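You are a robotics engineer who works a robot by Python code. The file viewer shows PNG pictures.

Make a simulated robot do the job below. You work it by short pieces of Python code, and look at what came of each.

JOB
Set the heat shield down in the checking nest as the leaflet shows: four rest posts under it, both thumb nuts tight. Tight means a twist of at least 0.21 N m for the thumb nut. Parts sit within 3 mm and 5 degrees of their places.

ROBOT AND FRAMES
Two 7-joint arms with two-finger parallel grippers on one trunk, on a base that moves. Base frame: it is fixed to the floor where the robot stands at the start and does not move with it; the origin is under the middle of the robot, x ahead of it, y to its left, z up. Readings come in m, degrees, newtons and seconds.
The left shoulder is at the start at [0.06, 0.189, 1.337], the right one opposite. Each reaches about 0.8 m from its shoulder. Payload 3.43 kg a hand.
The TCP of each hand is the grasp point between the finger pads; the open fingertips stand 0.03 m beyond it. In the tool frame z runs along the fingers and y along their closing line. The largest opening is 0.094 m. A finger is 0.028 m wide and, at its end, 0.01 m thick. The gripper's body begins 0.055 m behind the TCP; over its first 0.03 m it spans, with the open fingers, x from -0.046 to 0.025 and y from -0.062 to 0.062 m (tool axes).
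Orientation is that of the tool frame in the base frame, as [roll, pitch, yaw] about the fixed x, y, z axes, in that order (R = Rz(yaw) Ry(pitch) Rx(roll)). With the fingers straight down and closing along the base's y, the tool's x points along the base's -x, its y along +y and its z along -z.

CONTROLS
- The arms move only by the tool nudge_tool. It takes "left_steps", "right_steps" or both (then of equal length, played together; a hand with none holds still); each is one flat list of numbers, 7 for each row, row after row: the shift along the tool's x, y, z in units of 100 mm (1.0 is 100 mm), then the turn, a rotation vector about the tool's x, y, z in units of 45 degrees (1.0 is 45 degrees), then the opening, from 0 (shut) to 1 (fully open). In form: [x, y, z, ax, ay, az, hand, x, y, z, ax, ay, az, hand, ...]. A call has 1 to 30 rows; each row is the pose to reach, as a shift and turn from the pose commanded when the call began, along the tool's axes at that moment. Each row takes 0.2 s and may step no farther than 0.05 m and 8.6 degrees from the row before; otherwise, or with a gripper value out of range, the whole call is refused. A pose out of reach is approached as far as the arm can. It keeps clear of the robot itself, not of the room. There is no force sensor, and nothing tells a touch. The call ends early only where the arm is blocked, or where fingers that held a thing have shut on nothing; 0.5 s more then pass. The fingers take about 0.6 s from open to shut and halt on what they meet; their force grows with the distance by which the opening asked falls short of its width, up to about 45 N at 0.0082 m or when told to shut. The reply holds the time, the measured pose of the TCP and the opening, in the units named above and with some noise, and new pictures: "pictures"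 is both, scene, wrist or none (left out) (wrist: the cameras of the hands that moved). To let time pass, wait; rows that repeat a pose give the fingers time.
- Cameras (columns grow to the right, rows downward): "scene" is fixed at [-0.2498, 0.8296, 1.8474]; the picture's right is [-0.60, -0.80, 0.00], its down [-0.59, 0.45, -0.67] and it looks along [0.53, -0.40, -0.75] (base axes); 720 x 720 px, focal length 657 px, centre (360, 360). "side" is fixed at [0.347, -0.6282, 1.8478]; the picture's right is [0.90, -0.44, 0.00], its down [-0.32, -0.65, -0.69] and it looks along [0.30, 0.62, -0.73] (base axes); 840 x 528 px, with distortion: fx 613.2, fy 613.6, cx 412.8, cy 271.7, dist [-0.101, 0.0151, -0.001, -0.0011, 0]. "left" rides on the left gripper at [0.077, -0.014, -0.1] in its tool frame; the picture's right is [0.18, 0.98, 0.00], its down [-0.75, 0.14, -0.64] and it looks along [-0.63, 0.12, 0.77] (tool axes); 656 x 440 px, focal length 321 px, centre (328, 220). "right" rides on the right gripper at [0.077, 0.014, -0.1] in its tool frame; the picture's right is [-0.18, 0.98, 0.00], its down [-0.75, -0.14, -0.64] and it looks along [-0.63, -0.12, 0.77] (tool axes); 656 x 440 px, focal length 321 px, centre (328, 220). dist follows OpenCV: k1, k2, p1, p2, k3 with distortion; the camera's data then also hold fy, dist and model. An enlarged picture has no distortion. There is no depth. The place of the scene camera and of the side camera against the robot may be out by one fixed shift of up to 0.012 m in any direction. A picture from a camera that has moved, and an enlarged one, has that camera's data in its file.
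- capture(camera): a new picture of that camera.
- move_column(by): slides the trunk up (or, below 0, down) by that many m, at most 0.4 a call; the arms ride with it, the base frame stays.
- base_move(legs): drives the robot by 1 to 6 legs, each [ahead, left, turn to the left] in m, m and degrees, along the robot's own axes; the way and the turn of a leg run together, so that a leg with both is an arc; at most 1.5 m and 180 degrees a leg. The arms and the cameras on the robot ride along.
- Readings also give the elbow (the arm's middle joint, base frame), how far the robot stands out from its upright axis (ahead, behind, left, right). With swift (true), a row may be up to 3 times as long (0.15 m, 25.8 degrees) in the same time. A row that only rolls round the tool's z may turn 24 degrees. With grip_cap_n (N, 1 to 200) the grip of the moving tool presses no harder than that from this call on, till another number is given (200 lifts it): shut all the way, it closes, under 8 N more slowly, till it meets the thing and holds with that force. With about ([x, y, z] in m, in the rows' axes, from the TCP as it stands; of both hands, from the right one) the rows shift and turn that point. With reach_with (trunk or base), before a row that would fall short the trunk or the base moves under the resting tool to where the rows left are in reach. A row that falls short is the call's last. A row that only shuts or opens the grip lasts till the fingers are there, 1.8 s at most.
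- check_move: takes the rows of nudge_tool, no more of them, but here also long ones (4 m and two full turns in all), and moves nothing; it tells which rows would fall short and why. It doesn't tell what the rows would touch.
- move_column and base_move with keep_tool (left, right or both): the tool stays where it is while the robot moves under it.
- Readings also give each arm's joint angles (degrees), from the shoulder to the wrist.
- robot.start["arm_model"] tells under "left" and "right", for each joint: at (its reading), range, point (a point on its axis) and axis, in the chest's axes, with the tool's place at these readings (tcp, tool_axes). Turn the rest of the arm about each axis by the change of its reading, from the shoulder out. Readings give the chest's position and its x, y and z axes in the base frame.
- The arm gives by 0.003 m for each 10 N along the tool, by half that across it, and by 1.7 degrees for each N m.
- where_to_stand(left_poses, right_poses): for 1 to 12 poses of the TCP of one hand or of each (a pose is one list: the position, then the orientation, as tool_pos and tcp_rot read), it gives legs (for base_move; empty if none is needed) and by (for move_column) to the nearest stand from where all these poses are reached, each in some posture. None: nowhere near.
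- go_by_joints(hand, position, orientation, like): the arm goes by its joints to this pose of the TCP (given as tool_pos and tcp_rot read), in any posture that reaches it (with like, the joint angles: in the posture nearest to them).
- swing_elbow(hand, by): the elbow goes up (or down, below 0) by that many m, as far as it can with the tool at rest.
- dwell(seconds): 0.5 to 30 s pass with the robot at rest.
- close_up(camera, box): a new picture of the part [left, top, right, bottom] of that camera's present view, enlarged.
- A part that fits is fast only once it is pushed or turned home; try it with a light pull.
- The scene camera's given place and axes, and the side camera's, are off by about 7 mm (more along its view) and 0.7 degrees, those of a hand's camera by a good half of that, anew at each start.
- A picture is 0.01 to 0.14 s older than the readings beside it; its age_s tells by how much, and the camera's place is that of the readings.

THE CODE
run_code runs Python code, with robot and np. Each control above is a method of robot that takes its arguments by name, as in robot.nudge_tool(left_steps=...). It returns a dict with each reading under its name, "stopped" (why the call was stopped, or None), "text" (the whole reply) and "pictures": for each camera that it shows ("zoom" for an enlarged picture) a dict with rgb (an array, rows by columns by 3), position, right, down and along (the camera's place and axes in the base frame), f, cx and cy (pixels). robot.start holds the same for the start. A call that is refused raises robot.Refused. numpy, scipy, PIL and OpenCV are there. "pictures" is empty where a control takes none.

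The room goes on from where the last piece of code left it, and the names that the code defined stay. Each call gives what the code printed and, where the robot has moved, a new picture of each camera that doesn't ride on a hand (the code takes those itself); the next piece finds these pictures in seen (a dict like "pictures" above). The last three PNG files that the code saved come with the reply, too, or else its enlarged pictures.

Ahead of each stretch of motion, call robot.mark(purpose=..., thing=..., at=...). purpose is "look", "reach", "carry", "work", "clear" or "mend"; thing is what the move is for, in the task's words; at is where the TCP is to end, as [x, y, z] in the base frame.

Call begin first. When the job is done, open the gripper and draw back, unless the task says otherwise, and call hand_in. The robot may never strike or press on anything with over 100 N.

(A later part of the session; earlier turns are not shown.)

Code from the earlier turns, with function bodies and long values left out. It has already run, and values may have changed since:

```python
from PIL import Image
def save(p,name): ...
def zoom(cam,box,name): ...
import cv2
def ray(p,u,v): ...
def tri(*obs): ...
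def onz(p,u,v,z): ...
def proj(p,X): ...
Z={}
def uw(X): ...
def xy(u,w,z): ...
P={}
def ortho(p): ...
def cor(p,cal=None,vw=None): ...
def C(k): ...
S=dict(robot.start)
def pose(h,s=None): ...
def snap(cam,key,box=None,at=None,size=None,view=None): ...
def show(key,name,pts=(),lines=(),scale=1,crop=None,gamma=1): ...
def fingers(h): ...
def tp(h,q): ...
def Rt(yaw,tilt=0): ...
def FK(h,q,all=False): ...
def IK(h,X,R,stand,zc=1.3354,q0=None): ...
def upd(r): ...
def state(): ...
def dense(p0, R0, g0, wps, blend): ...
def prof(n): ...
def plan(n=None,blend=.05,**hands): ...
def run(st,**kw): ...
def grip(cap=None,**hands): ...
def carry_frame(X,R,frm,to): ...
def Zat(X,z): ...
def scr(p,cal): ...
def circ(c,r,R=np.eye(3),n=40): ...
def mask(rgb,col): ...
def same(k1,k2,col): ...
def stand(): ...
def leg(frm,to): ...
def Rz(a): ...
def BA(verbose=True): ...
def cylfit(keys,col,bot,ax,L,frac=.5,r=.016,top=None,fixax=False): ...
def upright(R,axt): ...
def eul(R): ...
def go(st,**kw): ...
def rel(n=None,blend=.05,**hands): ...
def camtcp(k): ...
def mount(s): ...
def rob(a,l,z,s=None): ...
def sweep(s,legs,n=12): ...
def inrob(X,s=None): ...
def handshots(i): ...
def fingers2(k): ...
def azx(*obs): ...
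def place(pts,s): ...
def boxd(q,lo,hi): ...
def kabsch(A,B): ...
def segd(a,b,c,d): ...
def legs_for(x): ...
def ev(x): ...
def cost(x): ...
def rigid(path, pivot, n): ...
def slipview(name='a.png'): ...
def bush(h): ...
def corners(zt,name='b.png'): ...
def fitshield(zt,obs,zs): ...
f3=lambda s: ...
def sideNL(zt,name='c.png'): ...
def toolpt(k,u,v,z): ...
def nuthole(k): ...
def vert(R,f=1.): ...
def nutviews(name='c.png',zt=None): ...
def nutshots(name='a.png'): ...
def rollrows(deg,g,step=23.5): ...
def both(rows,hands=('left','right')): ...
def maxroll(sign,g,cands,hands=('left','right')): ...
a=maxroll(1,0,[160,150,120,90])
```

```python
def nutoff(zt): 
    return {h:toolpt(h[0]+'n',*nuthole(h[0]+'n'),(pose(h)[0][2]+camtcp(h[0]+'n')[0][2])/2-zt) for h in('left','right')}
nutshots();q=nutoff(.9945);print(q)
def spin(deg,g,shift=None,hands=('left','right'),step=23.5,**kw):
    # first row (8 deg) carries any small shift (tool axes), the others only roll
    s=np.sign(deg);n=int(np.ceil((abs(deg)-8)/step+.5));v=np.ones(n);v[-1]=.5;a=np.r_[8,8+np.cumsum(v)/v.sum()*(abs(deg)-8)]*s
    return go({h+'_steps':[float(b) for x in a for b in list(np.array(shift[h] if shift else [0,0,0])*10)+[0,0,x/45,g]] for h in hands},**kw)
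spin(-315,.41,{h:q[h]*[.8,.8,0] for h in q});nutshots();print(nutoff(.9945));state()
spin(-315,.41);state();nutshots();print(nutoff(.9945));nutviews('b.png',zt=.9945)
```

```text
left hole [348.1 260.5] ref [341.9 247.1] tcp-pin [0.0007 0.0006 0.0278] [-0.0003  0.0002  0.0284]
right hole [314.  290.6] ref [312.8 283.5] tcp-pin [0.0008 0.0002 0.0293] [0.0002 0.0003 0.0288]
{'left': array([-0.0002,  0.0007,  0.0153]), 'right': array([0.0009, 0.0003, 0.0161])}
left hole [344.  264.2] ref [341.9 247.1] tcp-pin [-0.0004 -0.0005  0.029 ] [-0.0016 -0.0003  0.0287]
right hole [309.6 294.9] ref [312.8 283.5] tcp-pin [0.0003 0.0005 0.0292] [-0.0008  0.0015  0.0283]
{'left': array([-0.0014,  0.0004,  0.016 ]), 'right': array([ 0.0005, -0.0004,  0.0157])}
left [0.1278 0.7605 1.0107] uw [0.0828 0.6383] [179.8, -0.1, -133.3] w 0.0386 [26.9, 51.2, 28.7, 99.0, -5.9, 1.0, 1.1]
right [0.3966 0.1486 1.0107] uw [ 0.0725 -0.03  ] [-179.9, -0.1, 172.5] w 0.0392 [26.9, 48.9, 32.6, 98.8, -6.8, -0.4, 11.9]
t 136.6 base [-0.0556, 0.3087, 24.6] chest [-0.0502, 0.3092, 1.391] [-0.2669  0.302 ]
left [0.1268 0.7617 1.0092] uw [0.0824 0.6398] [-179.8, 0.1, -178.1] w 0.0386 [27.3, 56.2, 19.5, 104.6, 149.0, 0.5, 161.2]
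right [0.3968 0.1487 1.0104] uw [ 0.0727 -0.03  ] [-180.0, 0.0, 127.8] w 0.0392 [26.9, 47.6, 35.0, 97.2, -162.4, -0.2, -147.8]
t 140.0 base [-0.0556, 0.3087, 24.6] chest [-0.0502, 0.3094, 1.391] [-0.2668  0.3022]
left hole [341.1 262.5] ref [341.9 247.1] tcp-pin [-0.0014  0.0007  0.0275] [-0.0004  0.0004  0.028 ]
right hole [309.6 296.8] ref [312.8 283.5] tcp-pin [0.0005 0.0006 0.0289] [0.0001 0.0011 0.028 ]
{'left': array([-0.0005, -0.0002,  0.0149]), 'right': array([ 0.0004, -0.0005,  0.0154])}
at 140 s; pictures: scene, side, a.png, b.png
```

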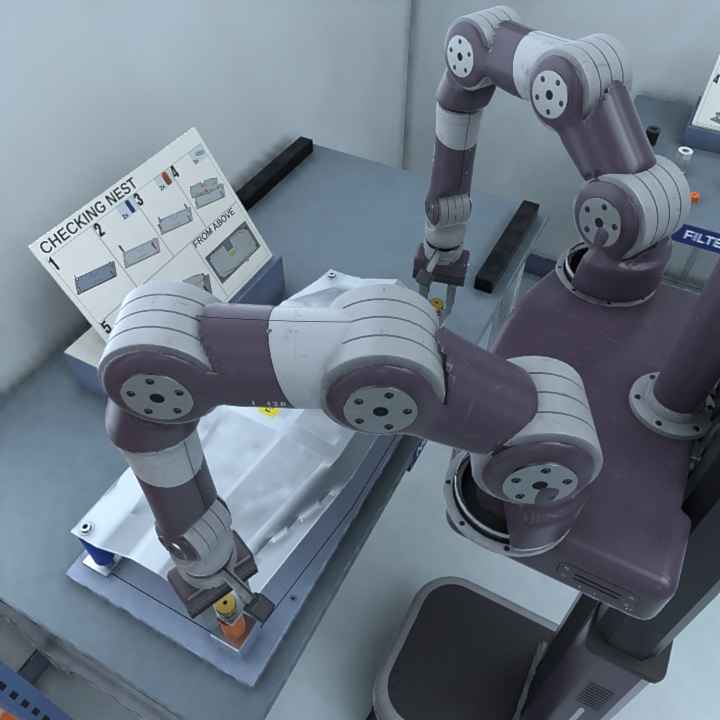

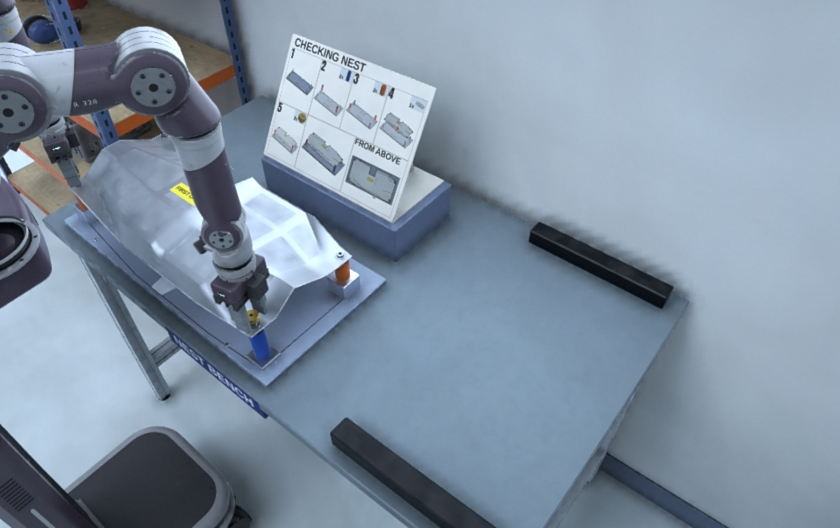

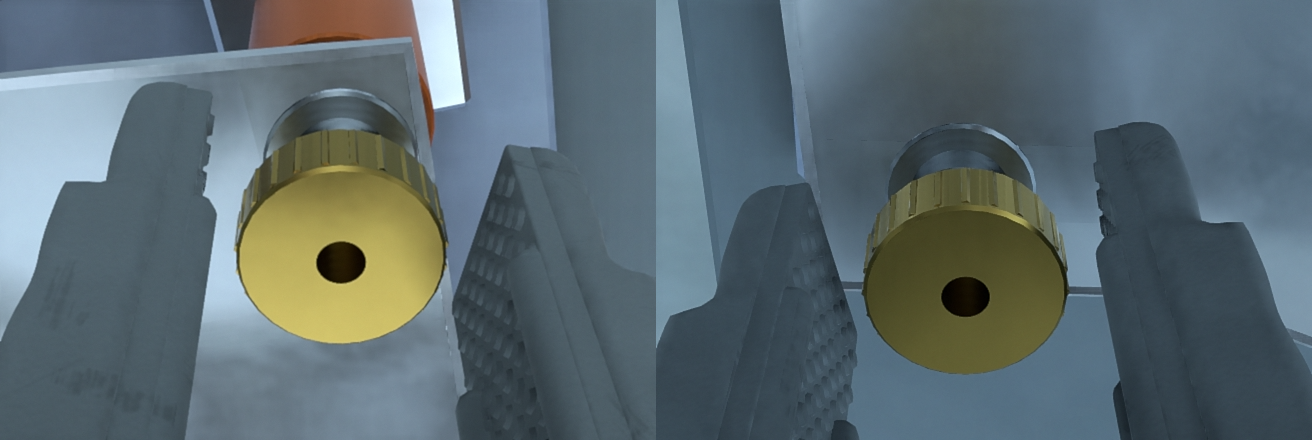

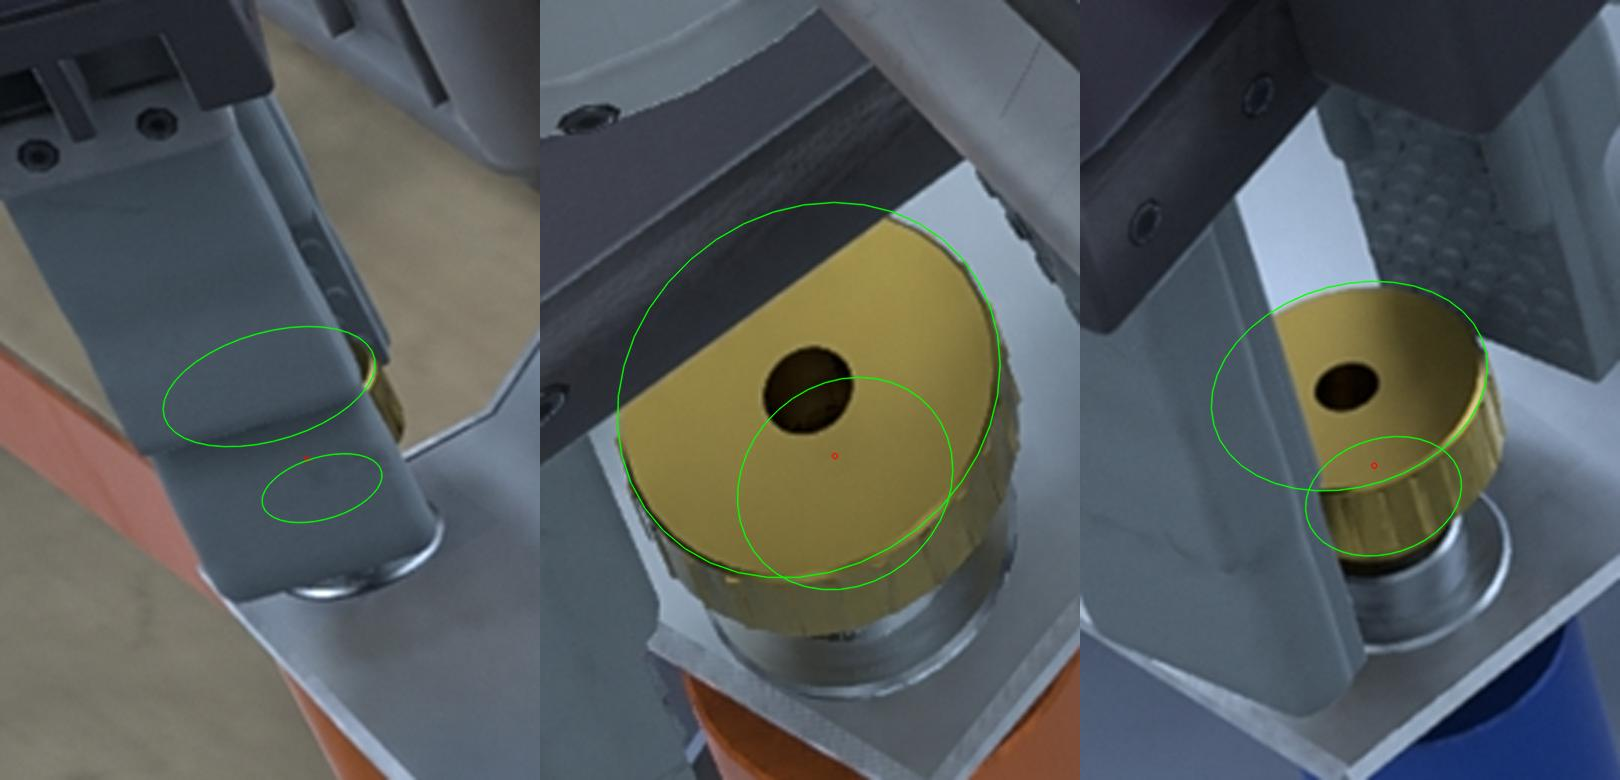

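```python
KN=[]
def knurl(tag):
    ims=[]
    for h in('left','right'):
        snap(h,h[0]+'k',box=[284,125,394,199] if h=='left' else [275,137,385,211]);ims.append(Z[h[0]+'k']['rgb'][20:200])
    im=np.ascontiguousarray(np.hstack(ims));cv2.putText(im,tag,(5,20),0,.6,(255,0,0),1);KN.append(im)
    print(tag,[(S[h+'_tcp_rot'][2],round(S[h+'_tool_pos'][2],4),S[h+'_width'],S[h+'_joint angles'][4:]) for h in('left','right')])
def knshow(n=4): Image.fromarray(np.vstack(KN[-n:])).save('c.png')
DN={h:[0,0,.0008] for h in('left','right')}
grip(cap=20,left=0,right=0);knurl('grip')
spin(315,0,DN);knurl('315')
spin(315,0,DN);knurl('630')
knshow(3);nutshots();nutviews('b.png',zt=.9925)
```

```text
grip [(-178.2, 1.0092, 0.0268, [149.2, 0.2, 160.8]), (127.4, 1.0104, 0.027, [-162.2, 0.3, -147.6])]
315 [(-133.6, 1.0075, 0.0268, [-2.6, 0.9, -2.6]), (172.0, 1.0082, 0.027, [-3.8, -1.5, 9.1])]
630 [(-88.9, 1.0077, 0.0268, [-160.2, 0.2, -160.3]), (-142.6, 1.0081, 0.027, [154.0, 0.1, 166.2])]
left hole [343. 263.] ref [341.9 247.1] tcp-pin [0.0001 0.0011 0.026 ] [-0.0004  0.0002  0.0246]
right hole [311.8 296. ] ref [312.8 283.5] tcp-pin [0.0001 0.0006 0.0266] [-0.0013  0.      0.0267]
at 148 s; pictures: scene, side, c.png, a.png, b.png
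```

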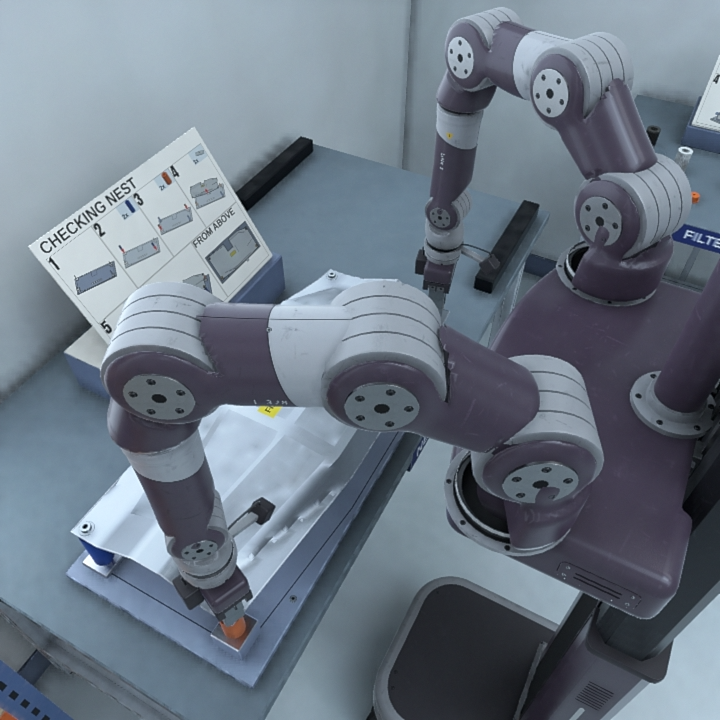

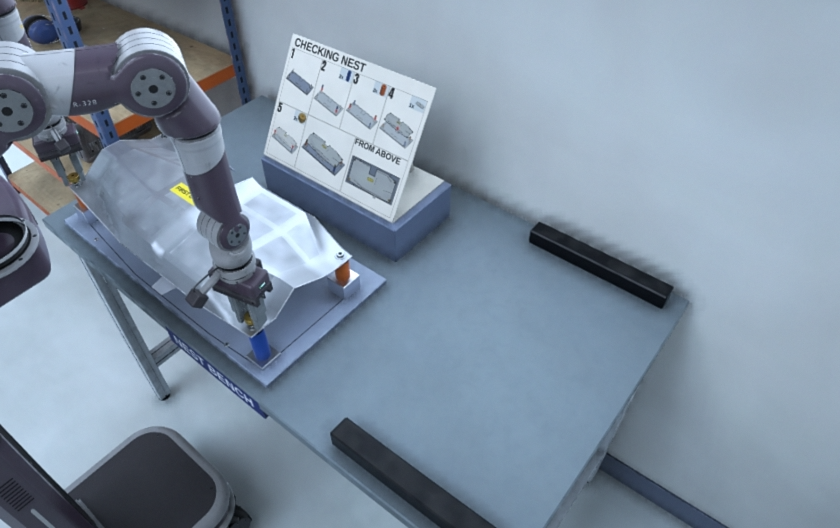

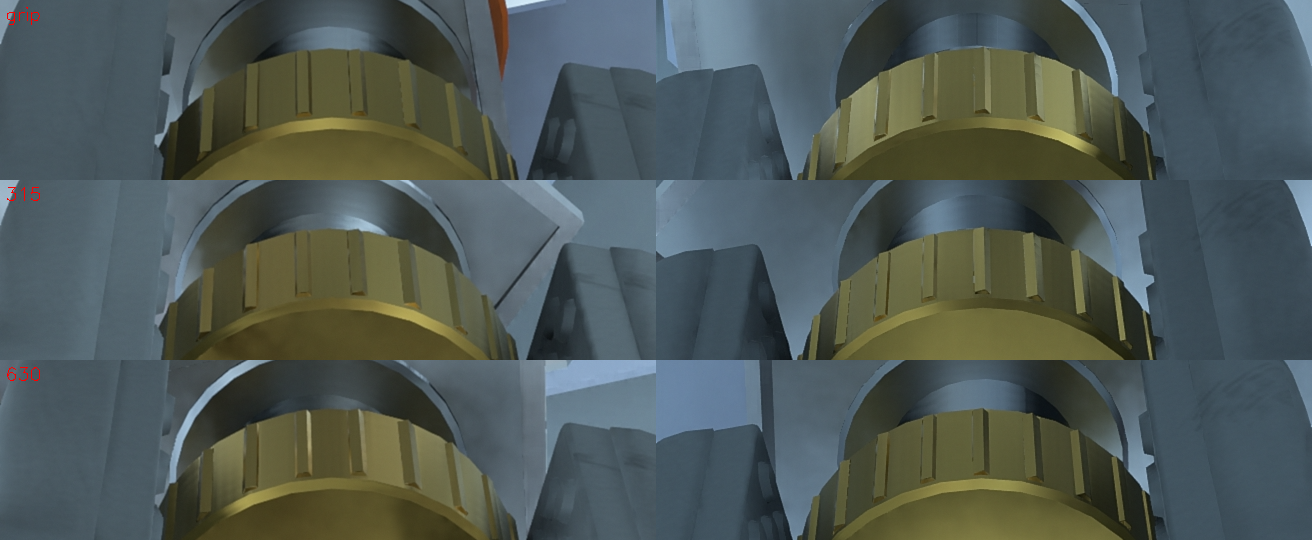

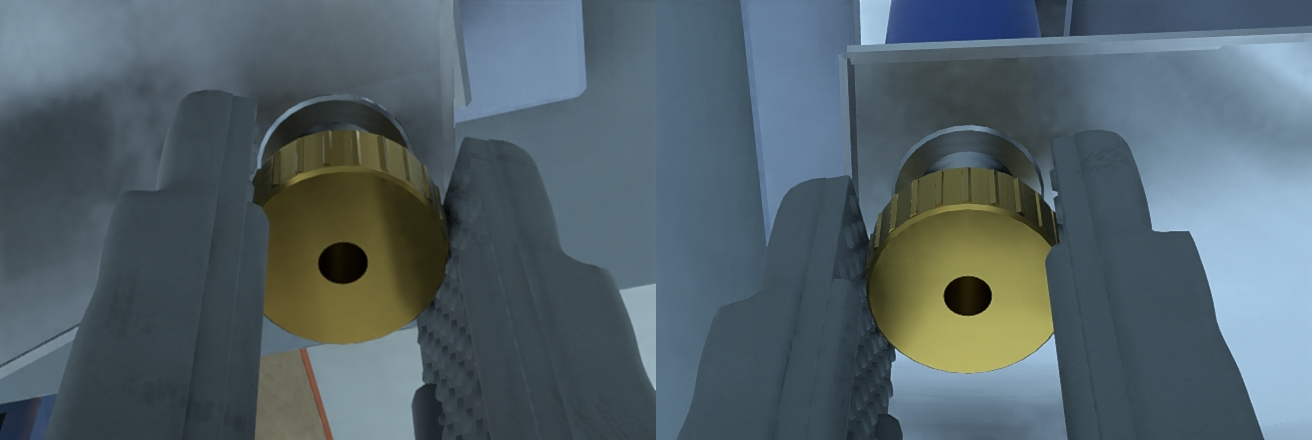

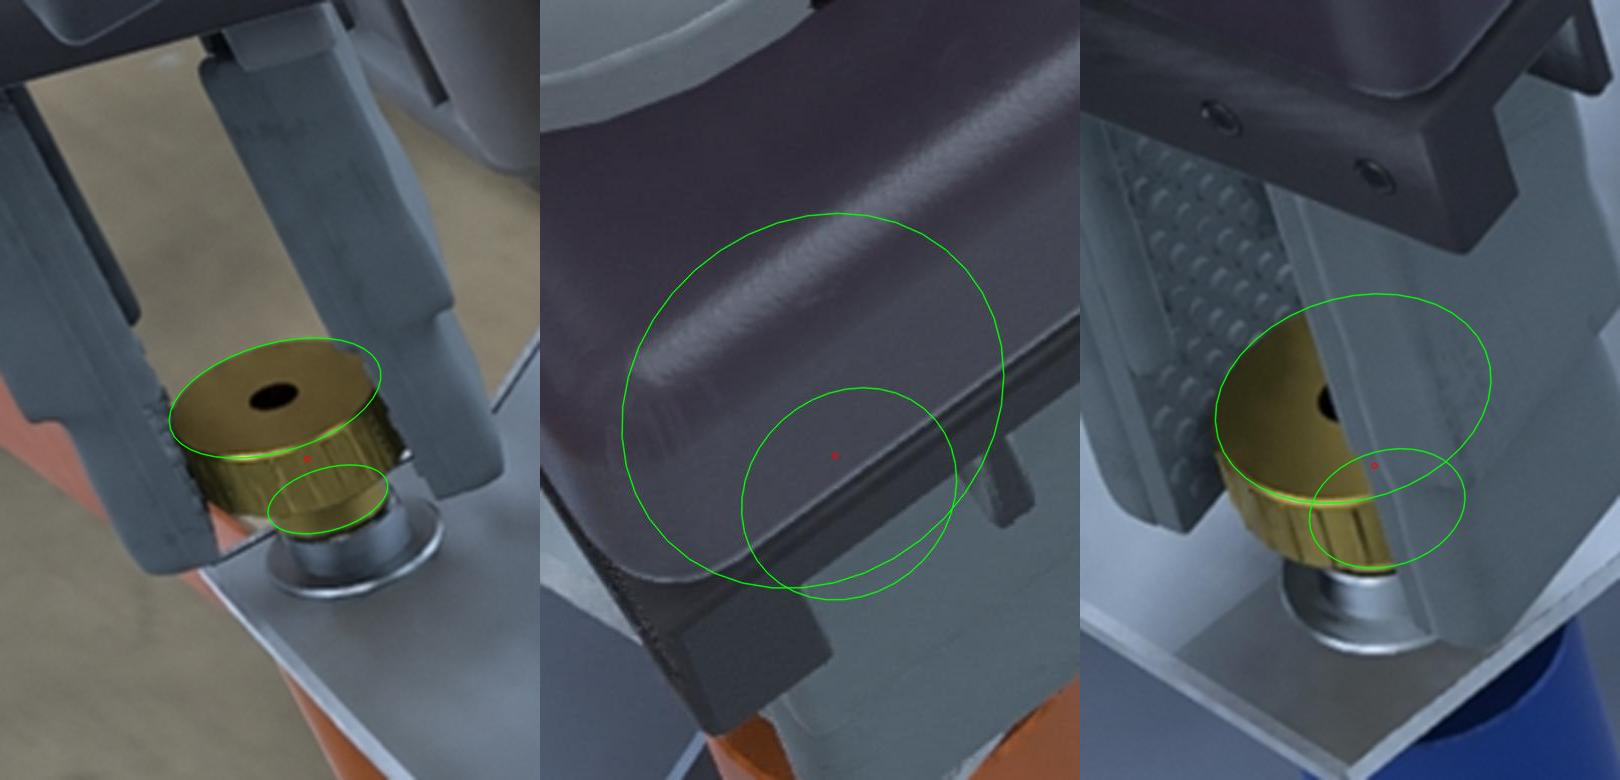

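```python
def kslip(a,b):
    out={}
    for i,h in enumerate(('left','right')):
        f=[]
        for im in(a,b):
            g=cv2.GaussianBlur(im[:,656*i:656*(i+1),:2].mean(2).astype(np.float32),(0,0),.8);e=np.abs(cv2.Sobel(np.log(g+5),cv2.CV_32F,1,0))[72:108,235:425].mean(0)
            e=cv2.GaussianBlur(np.sqrt(e)[None],(0,0),4)[0];f.append((e-e.mean())/e.std())
        cc=[np.mean(f[0][28:-28]*np.roll(f[1],-s)[28:-28]) for s in range(-27,28)];out[h]=(int(np.argmax(cc))-27,round(float(max(cc)),2))
    return out
print(kslip(KN[-3],KN[-2]),kslip(KN[-3],KN[-1]))
grip(left=.41,right=.41);nutshots();q=nutoff(.9925);print(q)
spin(-315,.41,{h:q[h]*[.6,.6,0] for h in q});spin(-315,.41)
grip(cap=20,left=0,right=0);knurl('grip');K0=KN[-1]
spin(370,0,DN);knurl('370');print(kslip(K0,KN[-1]))
knshow(2);nutshots();nutviews('b.png',zt=.9915)
```

```text
{'left': (-1, 0.9), 'right': (0, 0.69)} {'left': (-1, 1.12), 'right': (1, 0.86)}
left hole [335.4 260. ] ref [341.9 247.1] tcp-pin [-0.0021  0.0003  0.0264] [-0.0018  0.0009  0.0252]
right hole [310.1 295.5] ref [312.8 283.5] tcp-pin [-0.0001  0.0008  0.0269] [-0.0016  0.0001  0.0269]
{'left': array([-0.0003, -0.0011,  0.015 ]), 'right': array([ 0.0003, -0.0004,  0.0159])}
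grip [(-178.2, 1.0081, 0.027, [154.9, -0.5, 155.4]), (127.5, 1.0087, 0.0271, [-149.8, 0.1, -160.2])]
370 [(171.5, 1.0073, 0.027, [-28.8, -0.2, -31.4]), (117.4, 1.0067, 0.0271, [33.7, 0.2, 26.4])]
{'left': (-2, 1.05), 'right': (4, 0.65)}
left hole [342.1 263. ] ref [341.9 247.1] tcp-pin [-0.0007  0.0001  0.0256] [-0.0008  0.0004  0.0252]
right hole [311.8 294.2] ref [312.8 283.5] tcp-pin [-0.0006  0.0016  0.0252] [-0.0003  0.0021  0.0265]
at 161 s; pictures: scene, side, c.png, a.png, b.png
```

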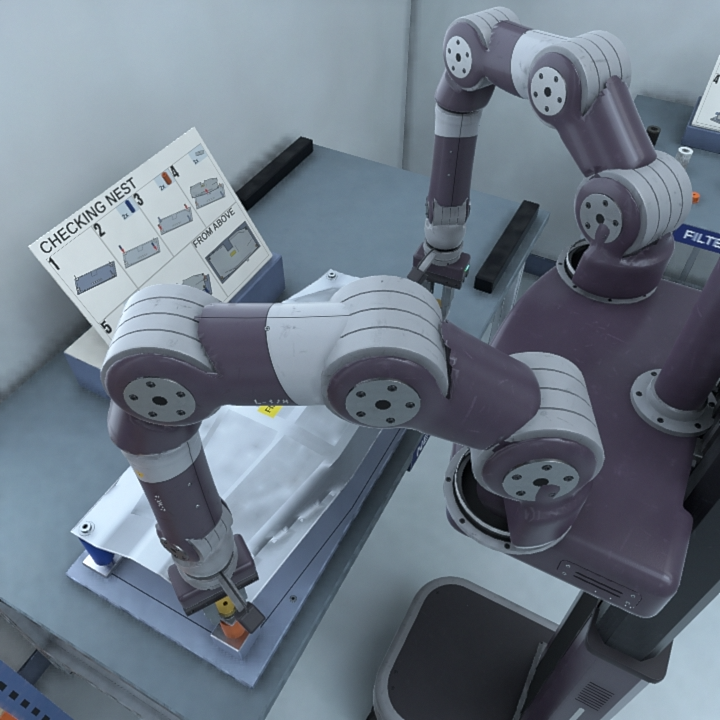

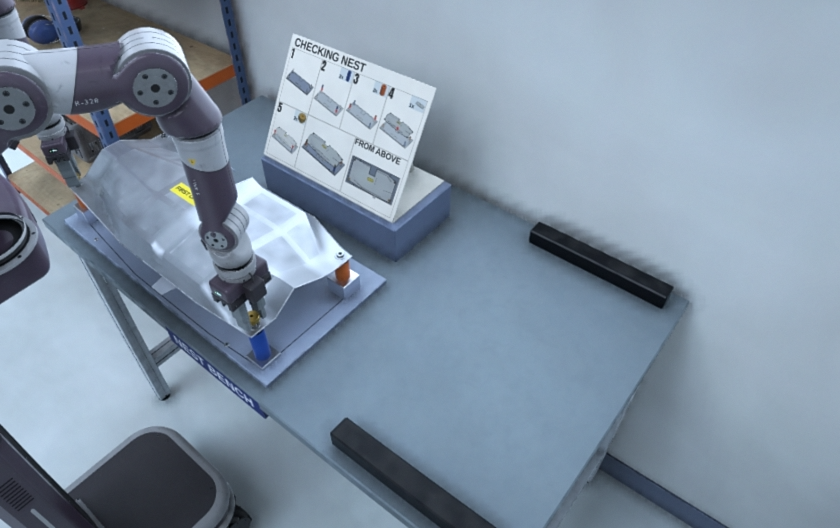

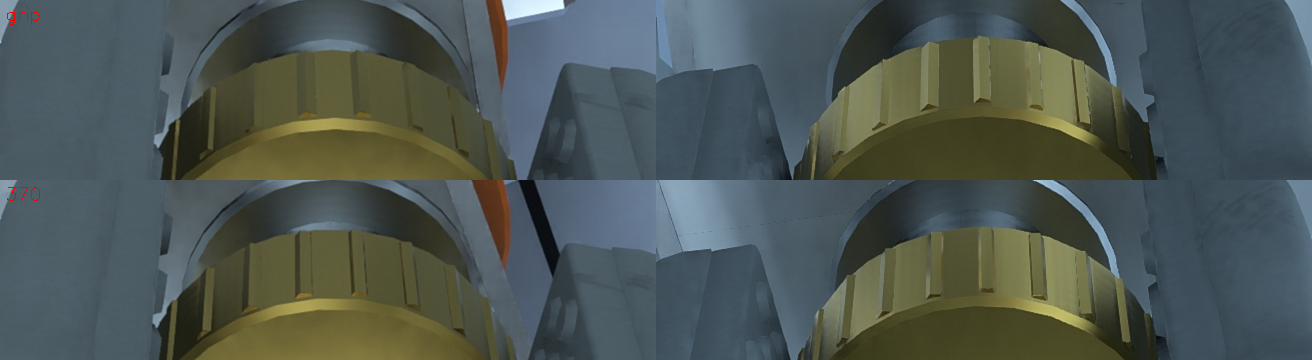

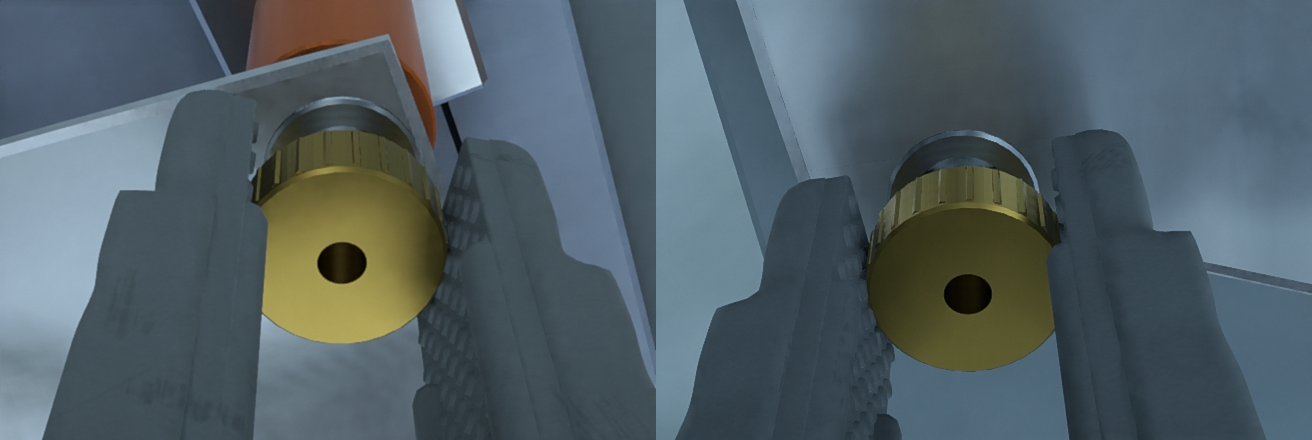

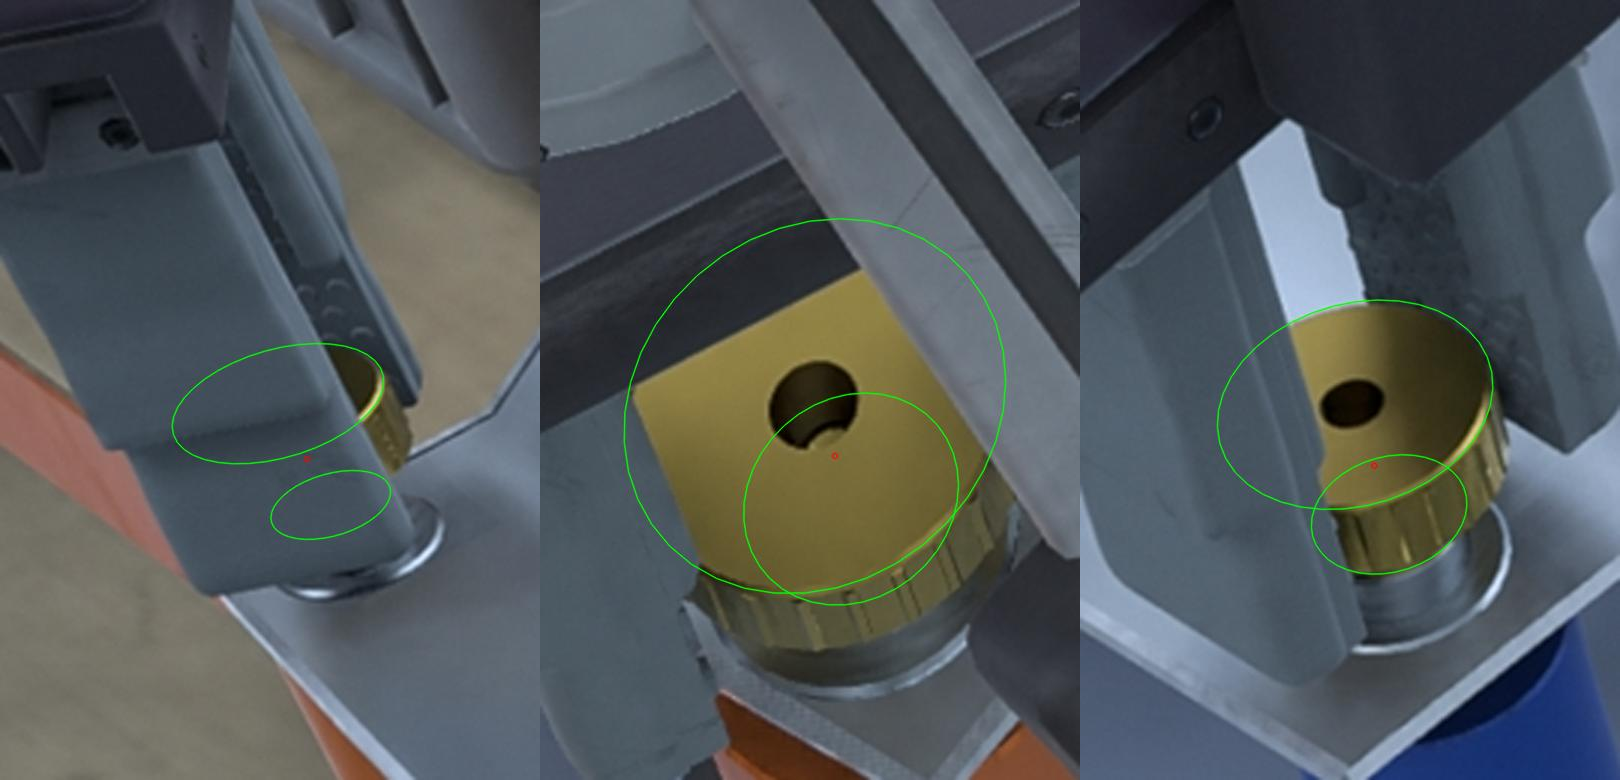

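```python
act=['left','right']
for i in range(2):
    y0={h:S[h+'_tcp_rot'][2] for h in act}
    spin(130,0,{h:[0,0,.0003] for h in act},hands=act);knurl('+130');ks_=kslip(KN[-2],KN[-1]);lag={h:round((S[h+'_tcp_rot'][2]-y0[h]+130+180)%360-180,2) for h in act};print(ks_,lag)
    act=[h for h in act if abs(ks_[h][0])<=5 and lag[h]<.5]
    if len(act)<2: break
knshow(3);nutshots();nutviews('b.png',zt=.9905)
```

```text
+130 [(41.5, 1.0065, 0.027, [-93.8, 0.0, -96.3]), (-12.2, 1.0065, 0.0268, [98.1, 0.1, 91.6])]
{'left': (-22, 0.77), 'right': (-16, 0.69)} {'left': 0.0, 'right': 0.4}
left hole [343.2 261.3] ref [341.9 247.1] tcp-pin [-0.0003  0.0006  0.0248] [-0.0004  0.0012  0.0244]
right hole [312.7 297.5] ref [312.8 283.5] tcp-pin [0.0008 0.0002 0.025 ] [0.0012 0.0009 0.0261]
at 163 s; pictures: scene, side, c.png, a.png, b.png
```

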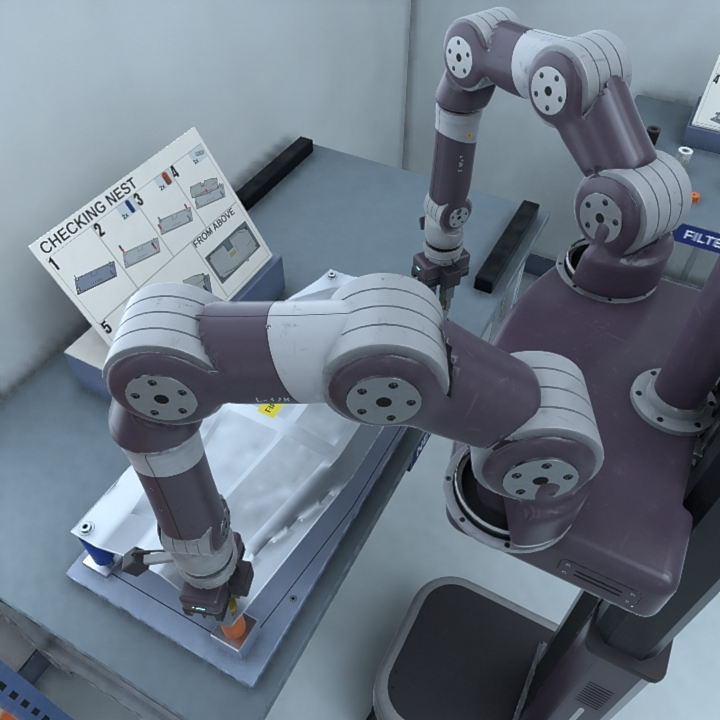

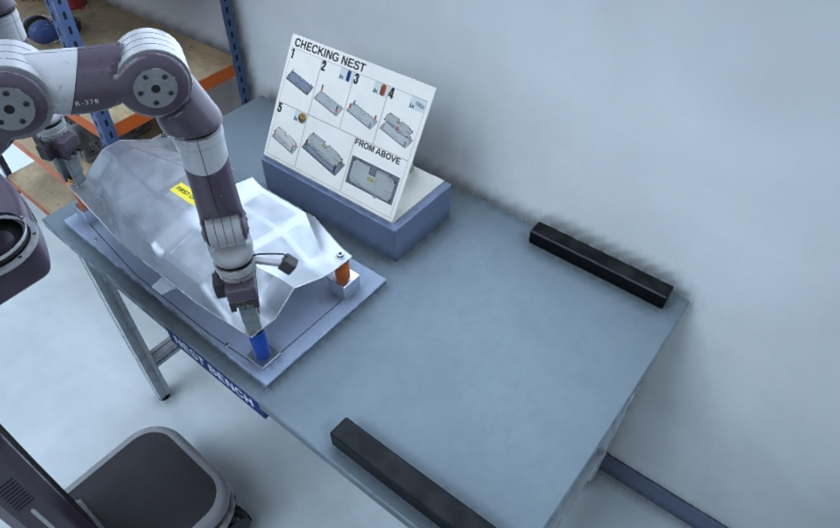

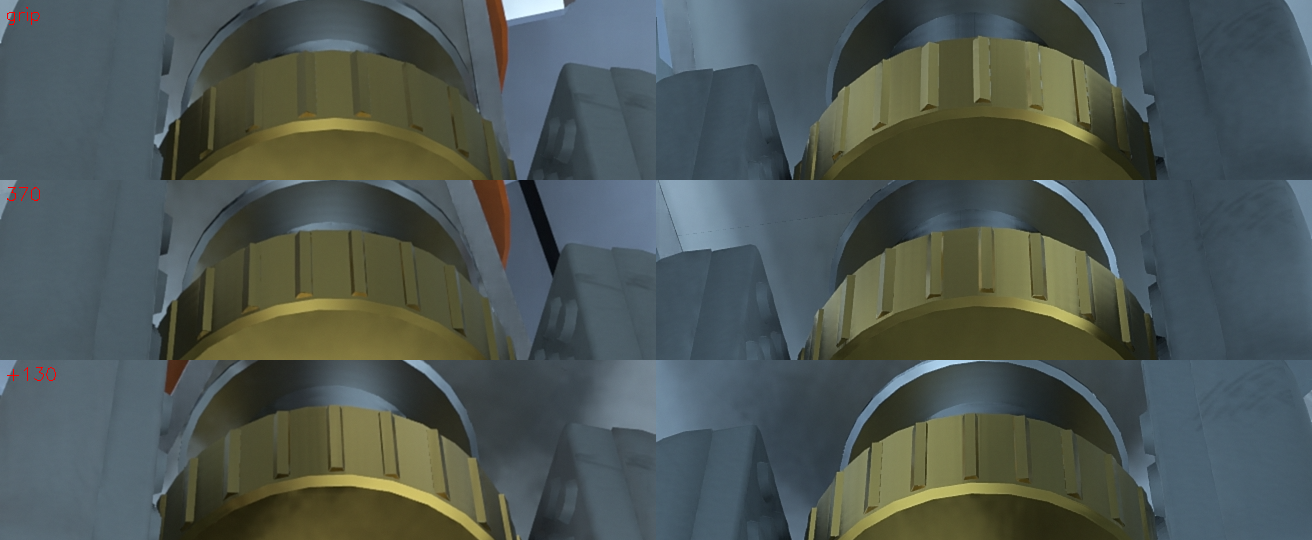

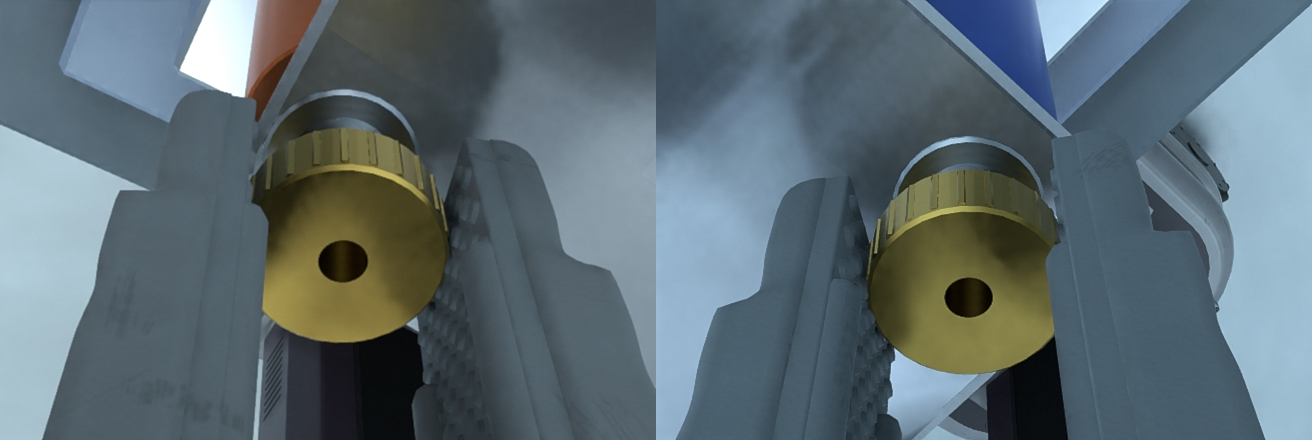

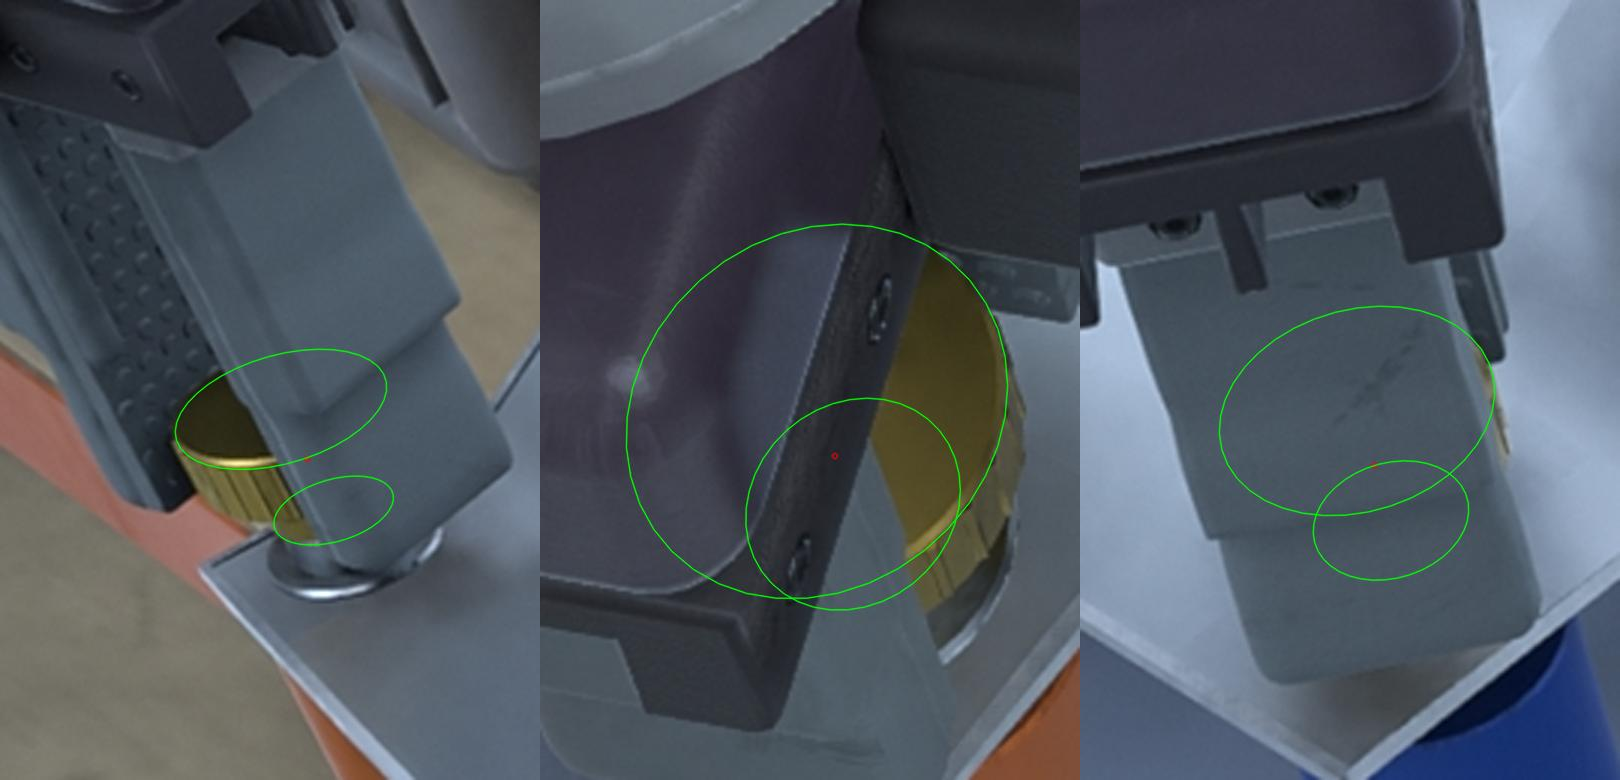

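```python
def camyaw(h): return eul(camtcp(h[0]+'k')[1])[2]
def yaws(): return {h:np.array([S[h+'_tcp_rot'][2],camyaw(h),(1 if h=='left' else -1)*(S[h+'_joint angles'][0]+S[h+'_joint angles'][4]+S[h+'_joint angles'][6])]) for h in('left','right')}
Y0=yaws();TOT=0
def tighten(angles,**kw):
    global TOT
    go(both([[0,0,0,0,0,a/45,0] for a in angles]),**kw);TOT+=angles[-1];knurl('+%g'%TOT);Y=yaws()
    print(kslip(KN[-2],KN[-1]),{h:((Y[h]-Y0[h]+TOT+180)%360-180).round(2) for h in Y})
tighten([0,2,4,6],grip_cap_n=40)
knshow(2)
```

```text
+6 [(36.1, 1.0065, 0.0264, [-96.6, -0.2, -99.1]), (-17.9, 1.0066, 0.0263, [100.8, 0.2, 94.4])]
{'left': (-16, 0.98), 'right': (-14, 1.07)} {'left': array([0.6 , 0.48, 0.4 ]), 'right': array([0.3, 0.3, 0.4])}
at 164 s; pictures: scene, side, c.png
```

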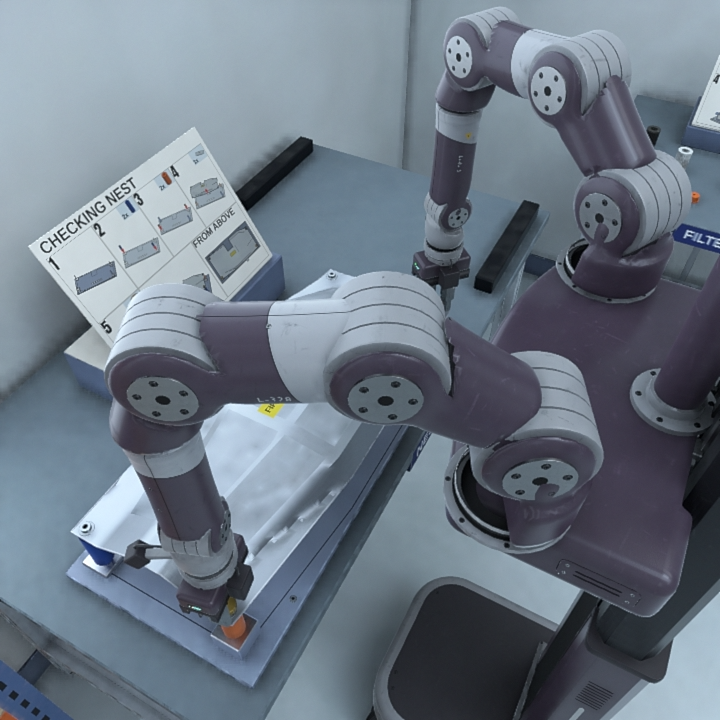

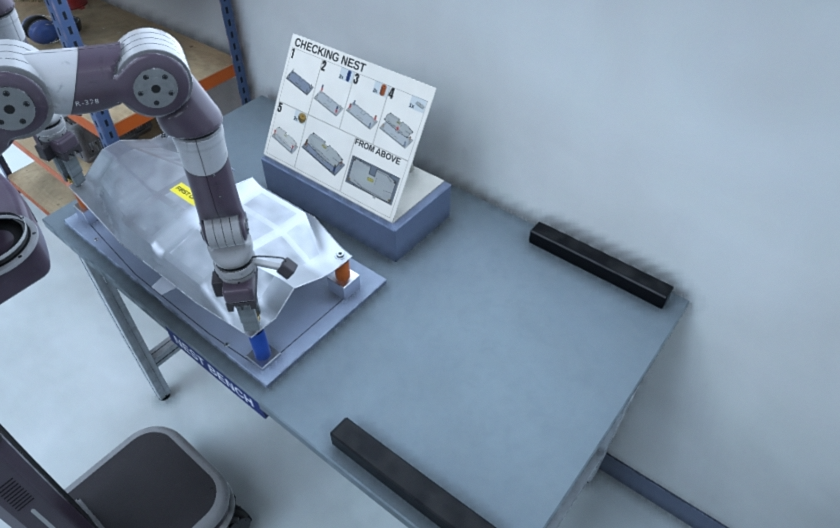

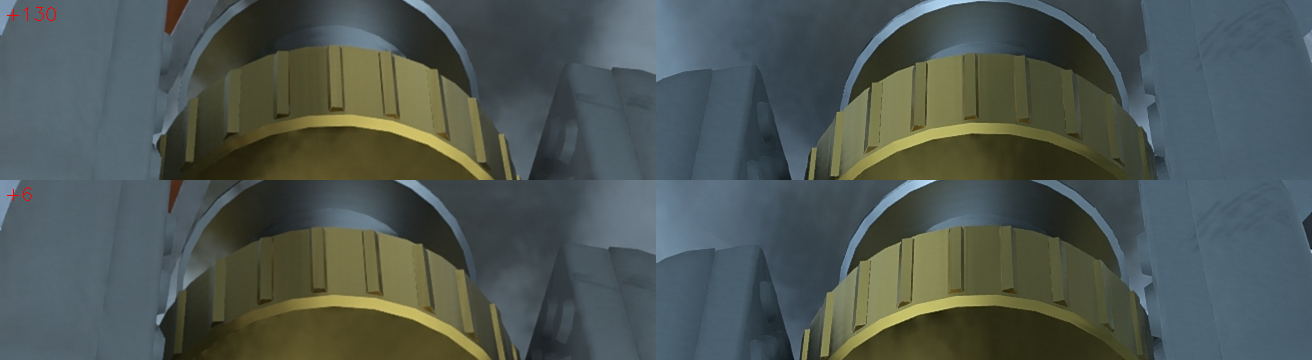

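```python
tighten([2,5,8,10,12]);Y1=yaws()
robot.mark(purpose='clear',thing='thumb nut',at=Zat(P['pNL_tip'],1.12).tolist())
grip(left=.45,right=.45);knurl('open');Y2=yaws();print({h:(Y1[h]-Y2[h]).round(2) for h in Y1},kslip(KN[-2],KN[-1]))
knshow(4);nutshots();nutviews('b.png',zt=.991)
```

```text
+18 [(24.0, 1.0065, 0.0264, [-102.7, -0.3, -105.1]), (-30.1, 1.0066, 0.0262, [107.0, 0.3, 100.5])]
{'left': (14, 1.12), 'right': (7, 0.76)} {'left': array([0.5 , 0.48, 0.4 ]), 'right': array([0.1 , 0.08, 0.1 ])}
open [(23.5, 1.0062, 0.0428, [-102.9, -0.2, -105.4]), (-30.5, 1.0064, 0.0426, [107.3, 0.2, 100.8])]
{'left': array([0.5 , 0.55, 0.6 ]), 'right': array([0.4, 0.5, 0.6])} {'left': (0, 1.1), 'right': (-4, 1.08)}
left hole [344.4 261.8] ref [341.9 247.1] tcp-pin [-0.0005  0.0006  0.0245] [-0.0008  0.0004  0.0244]
right hole [310.4 295.5] ref [312.8 283.5] tcp-pin [0.0004 0.0002 0.0249] [ 0.0013 -0.0011  0.0253]
at 166 s; pictures: scene, side, c.png, a.png, b.png
```

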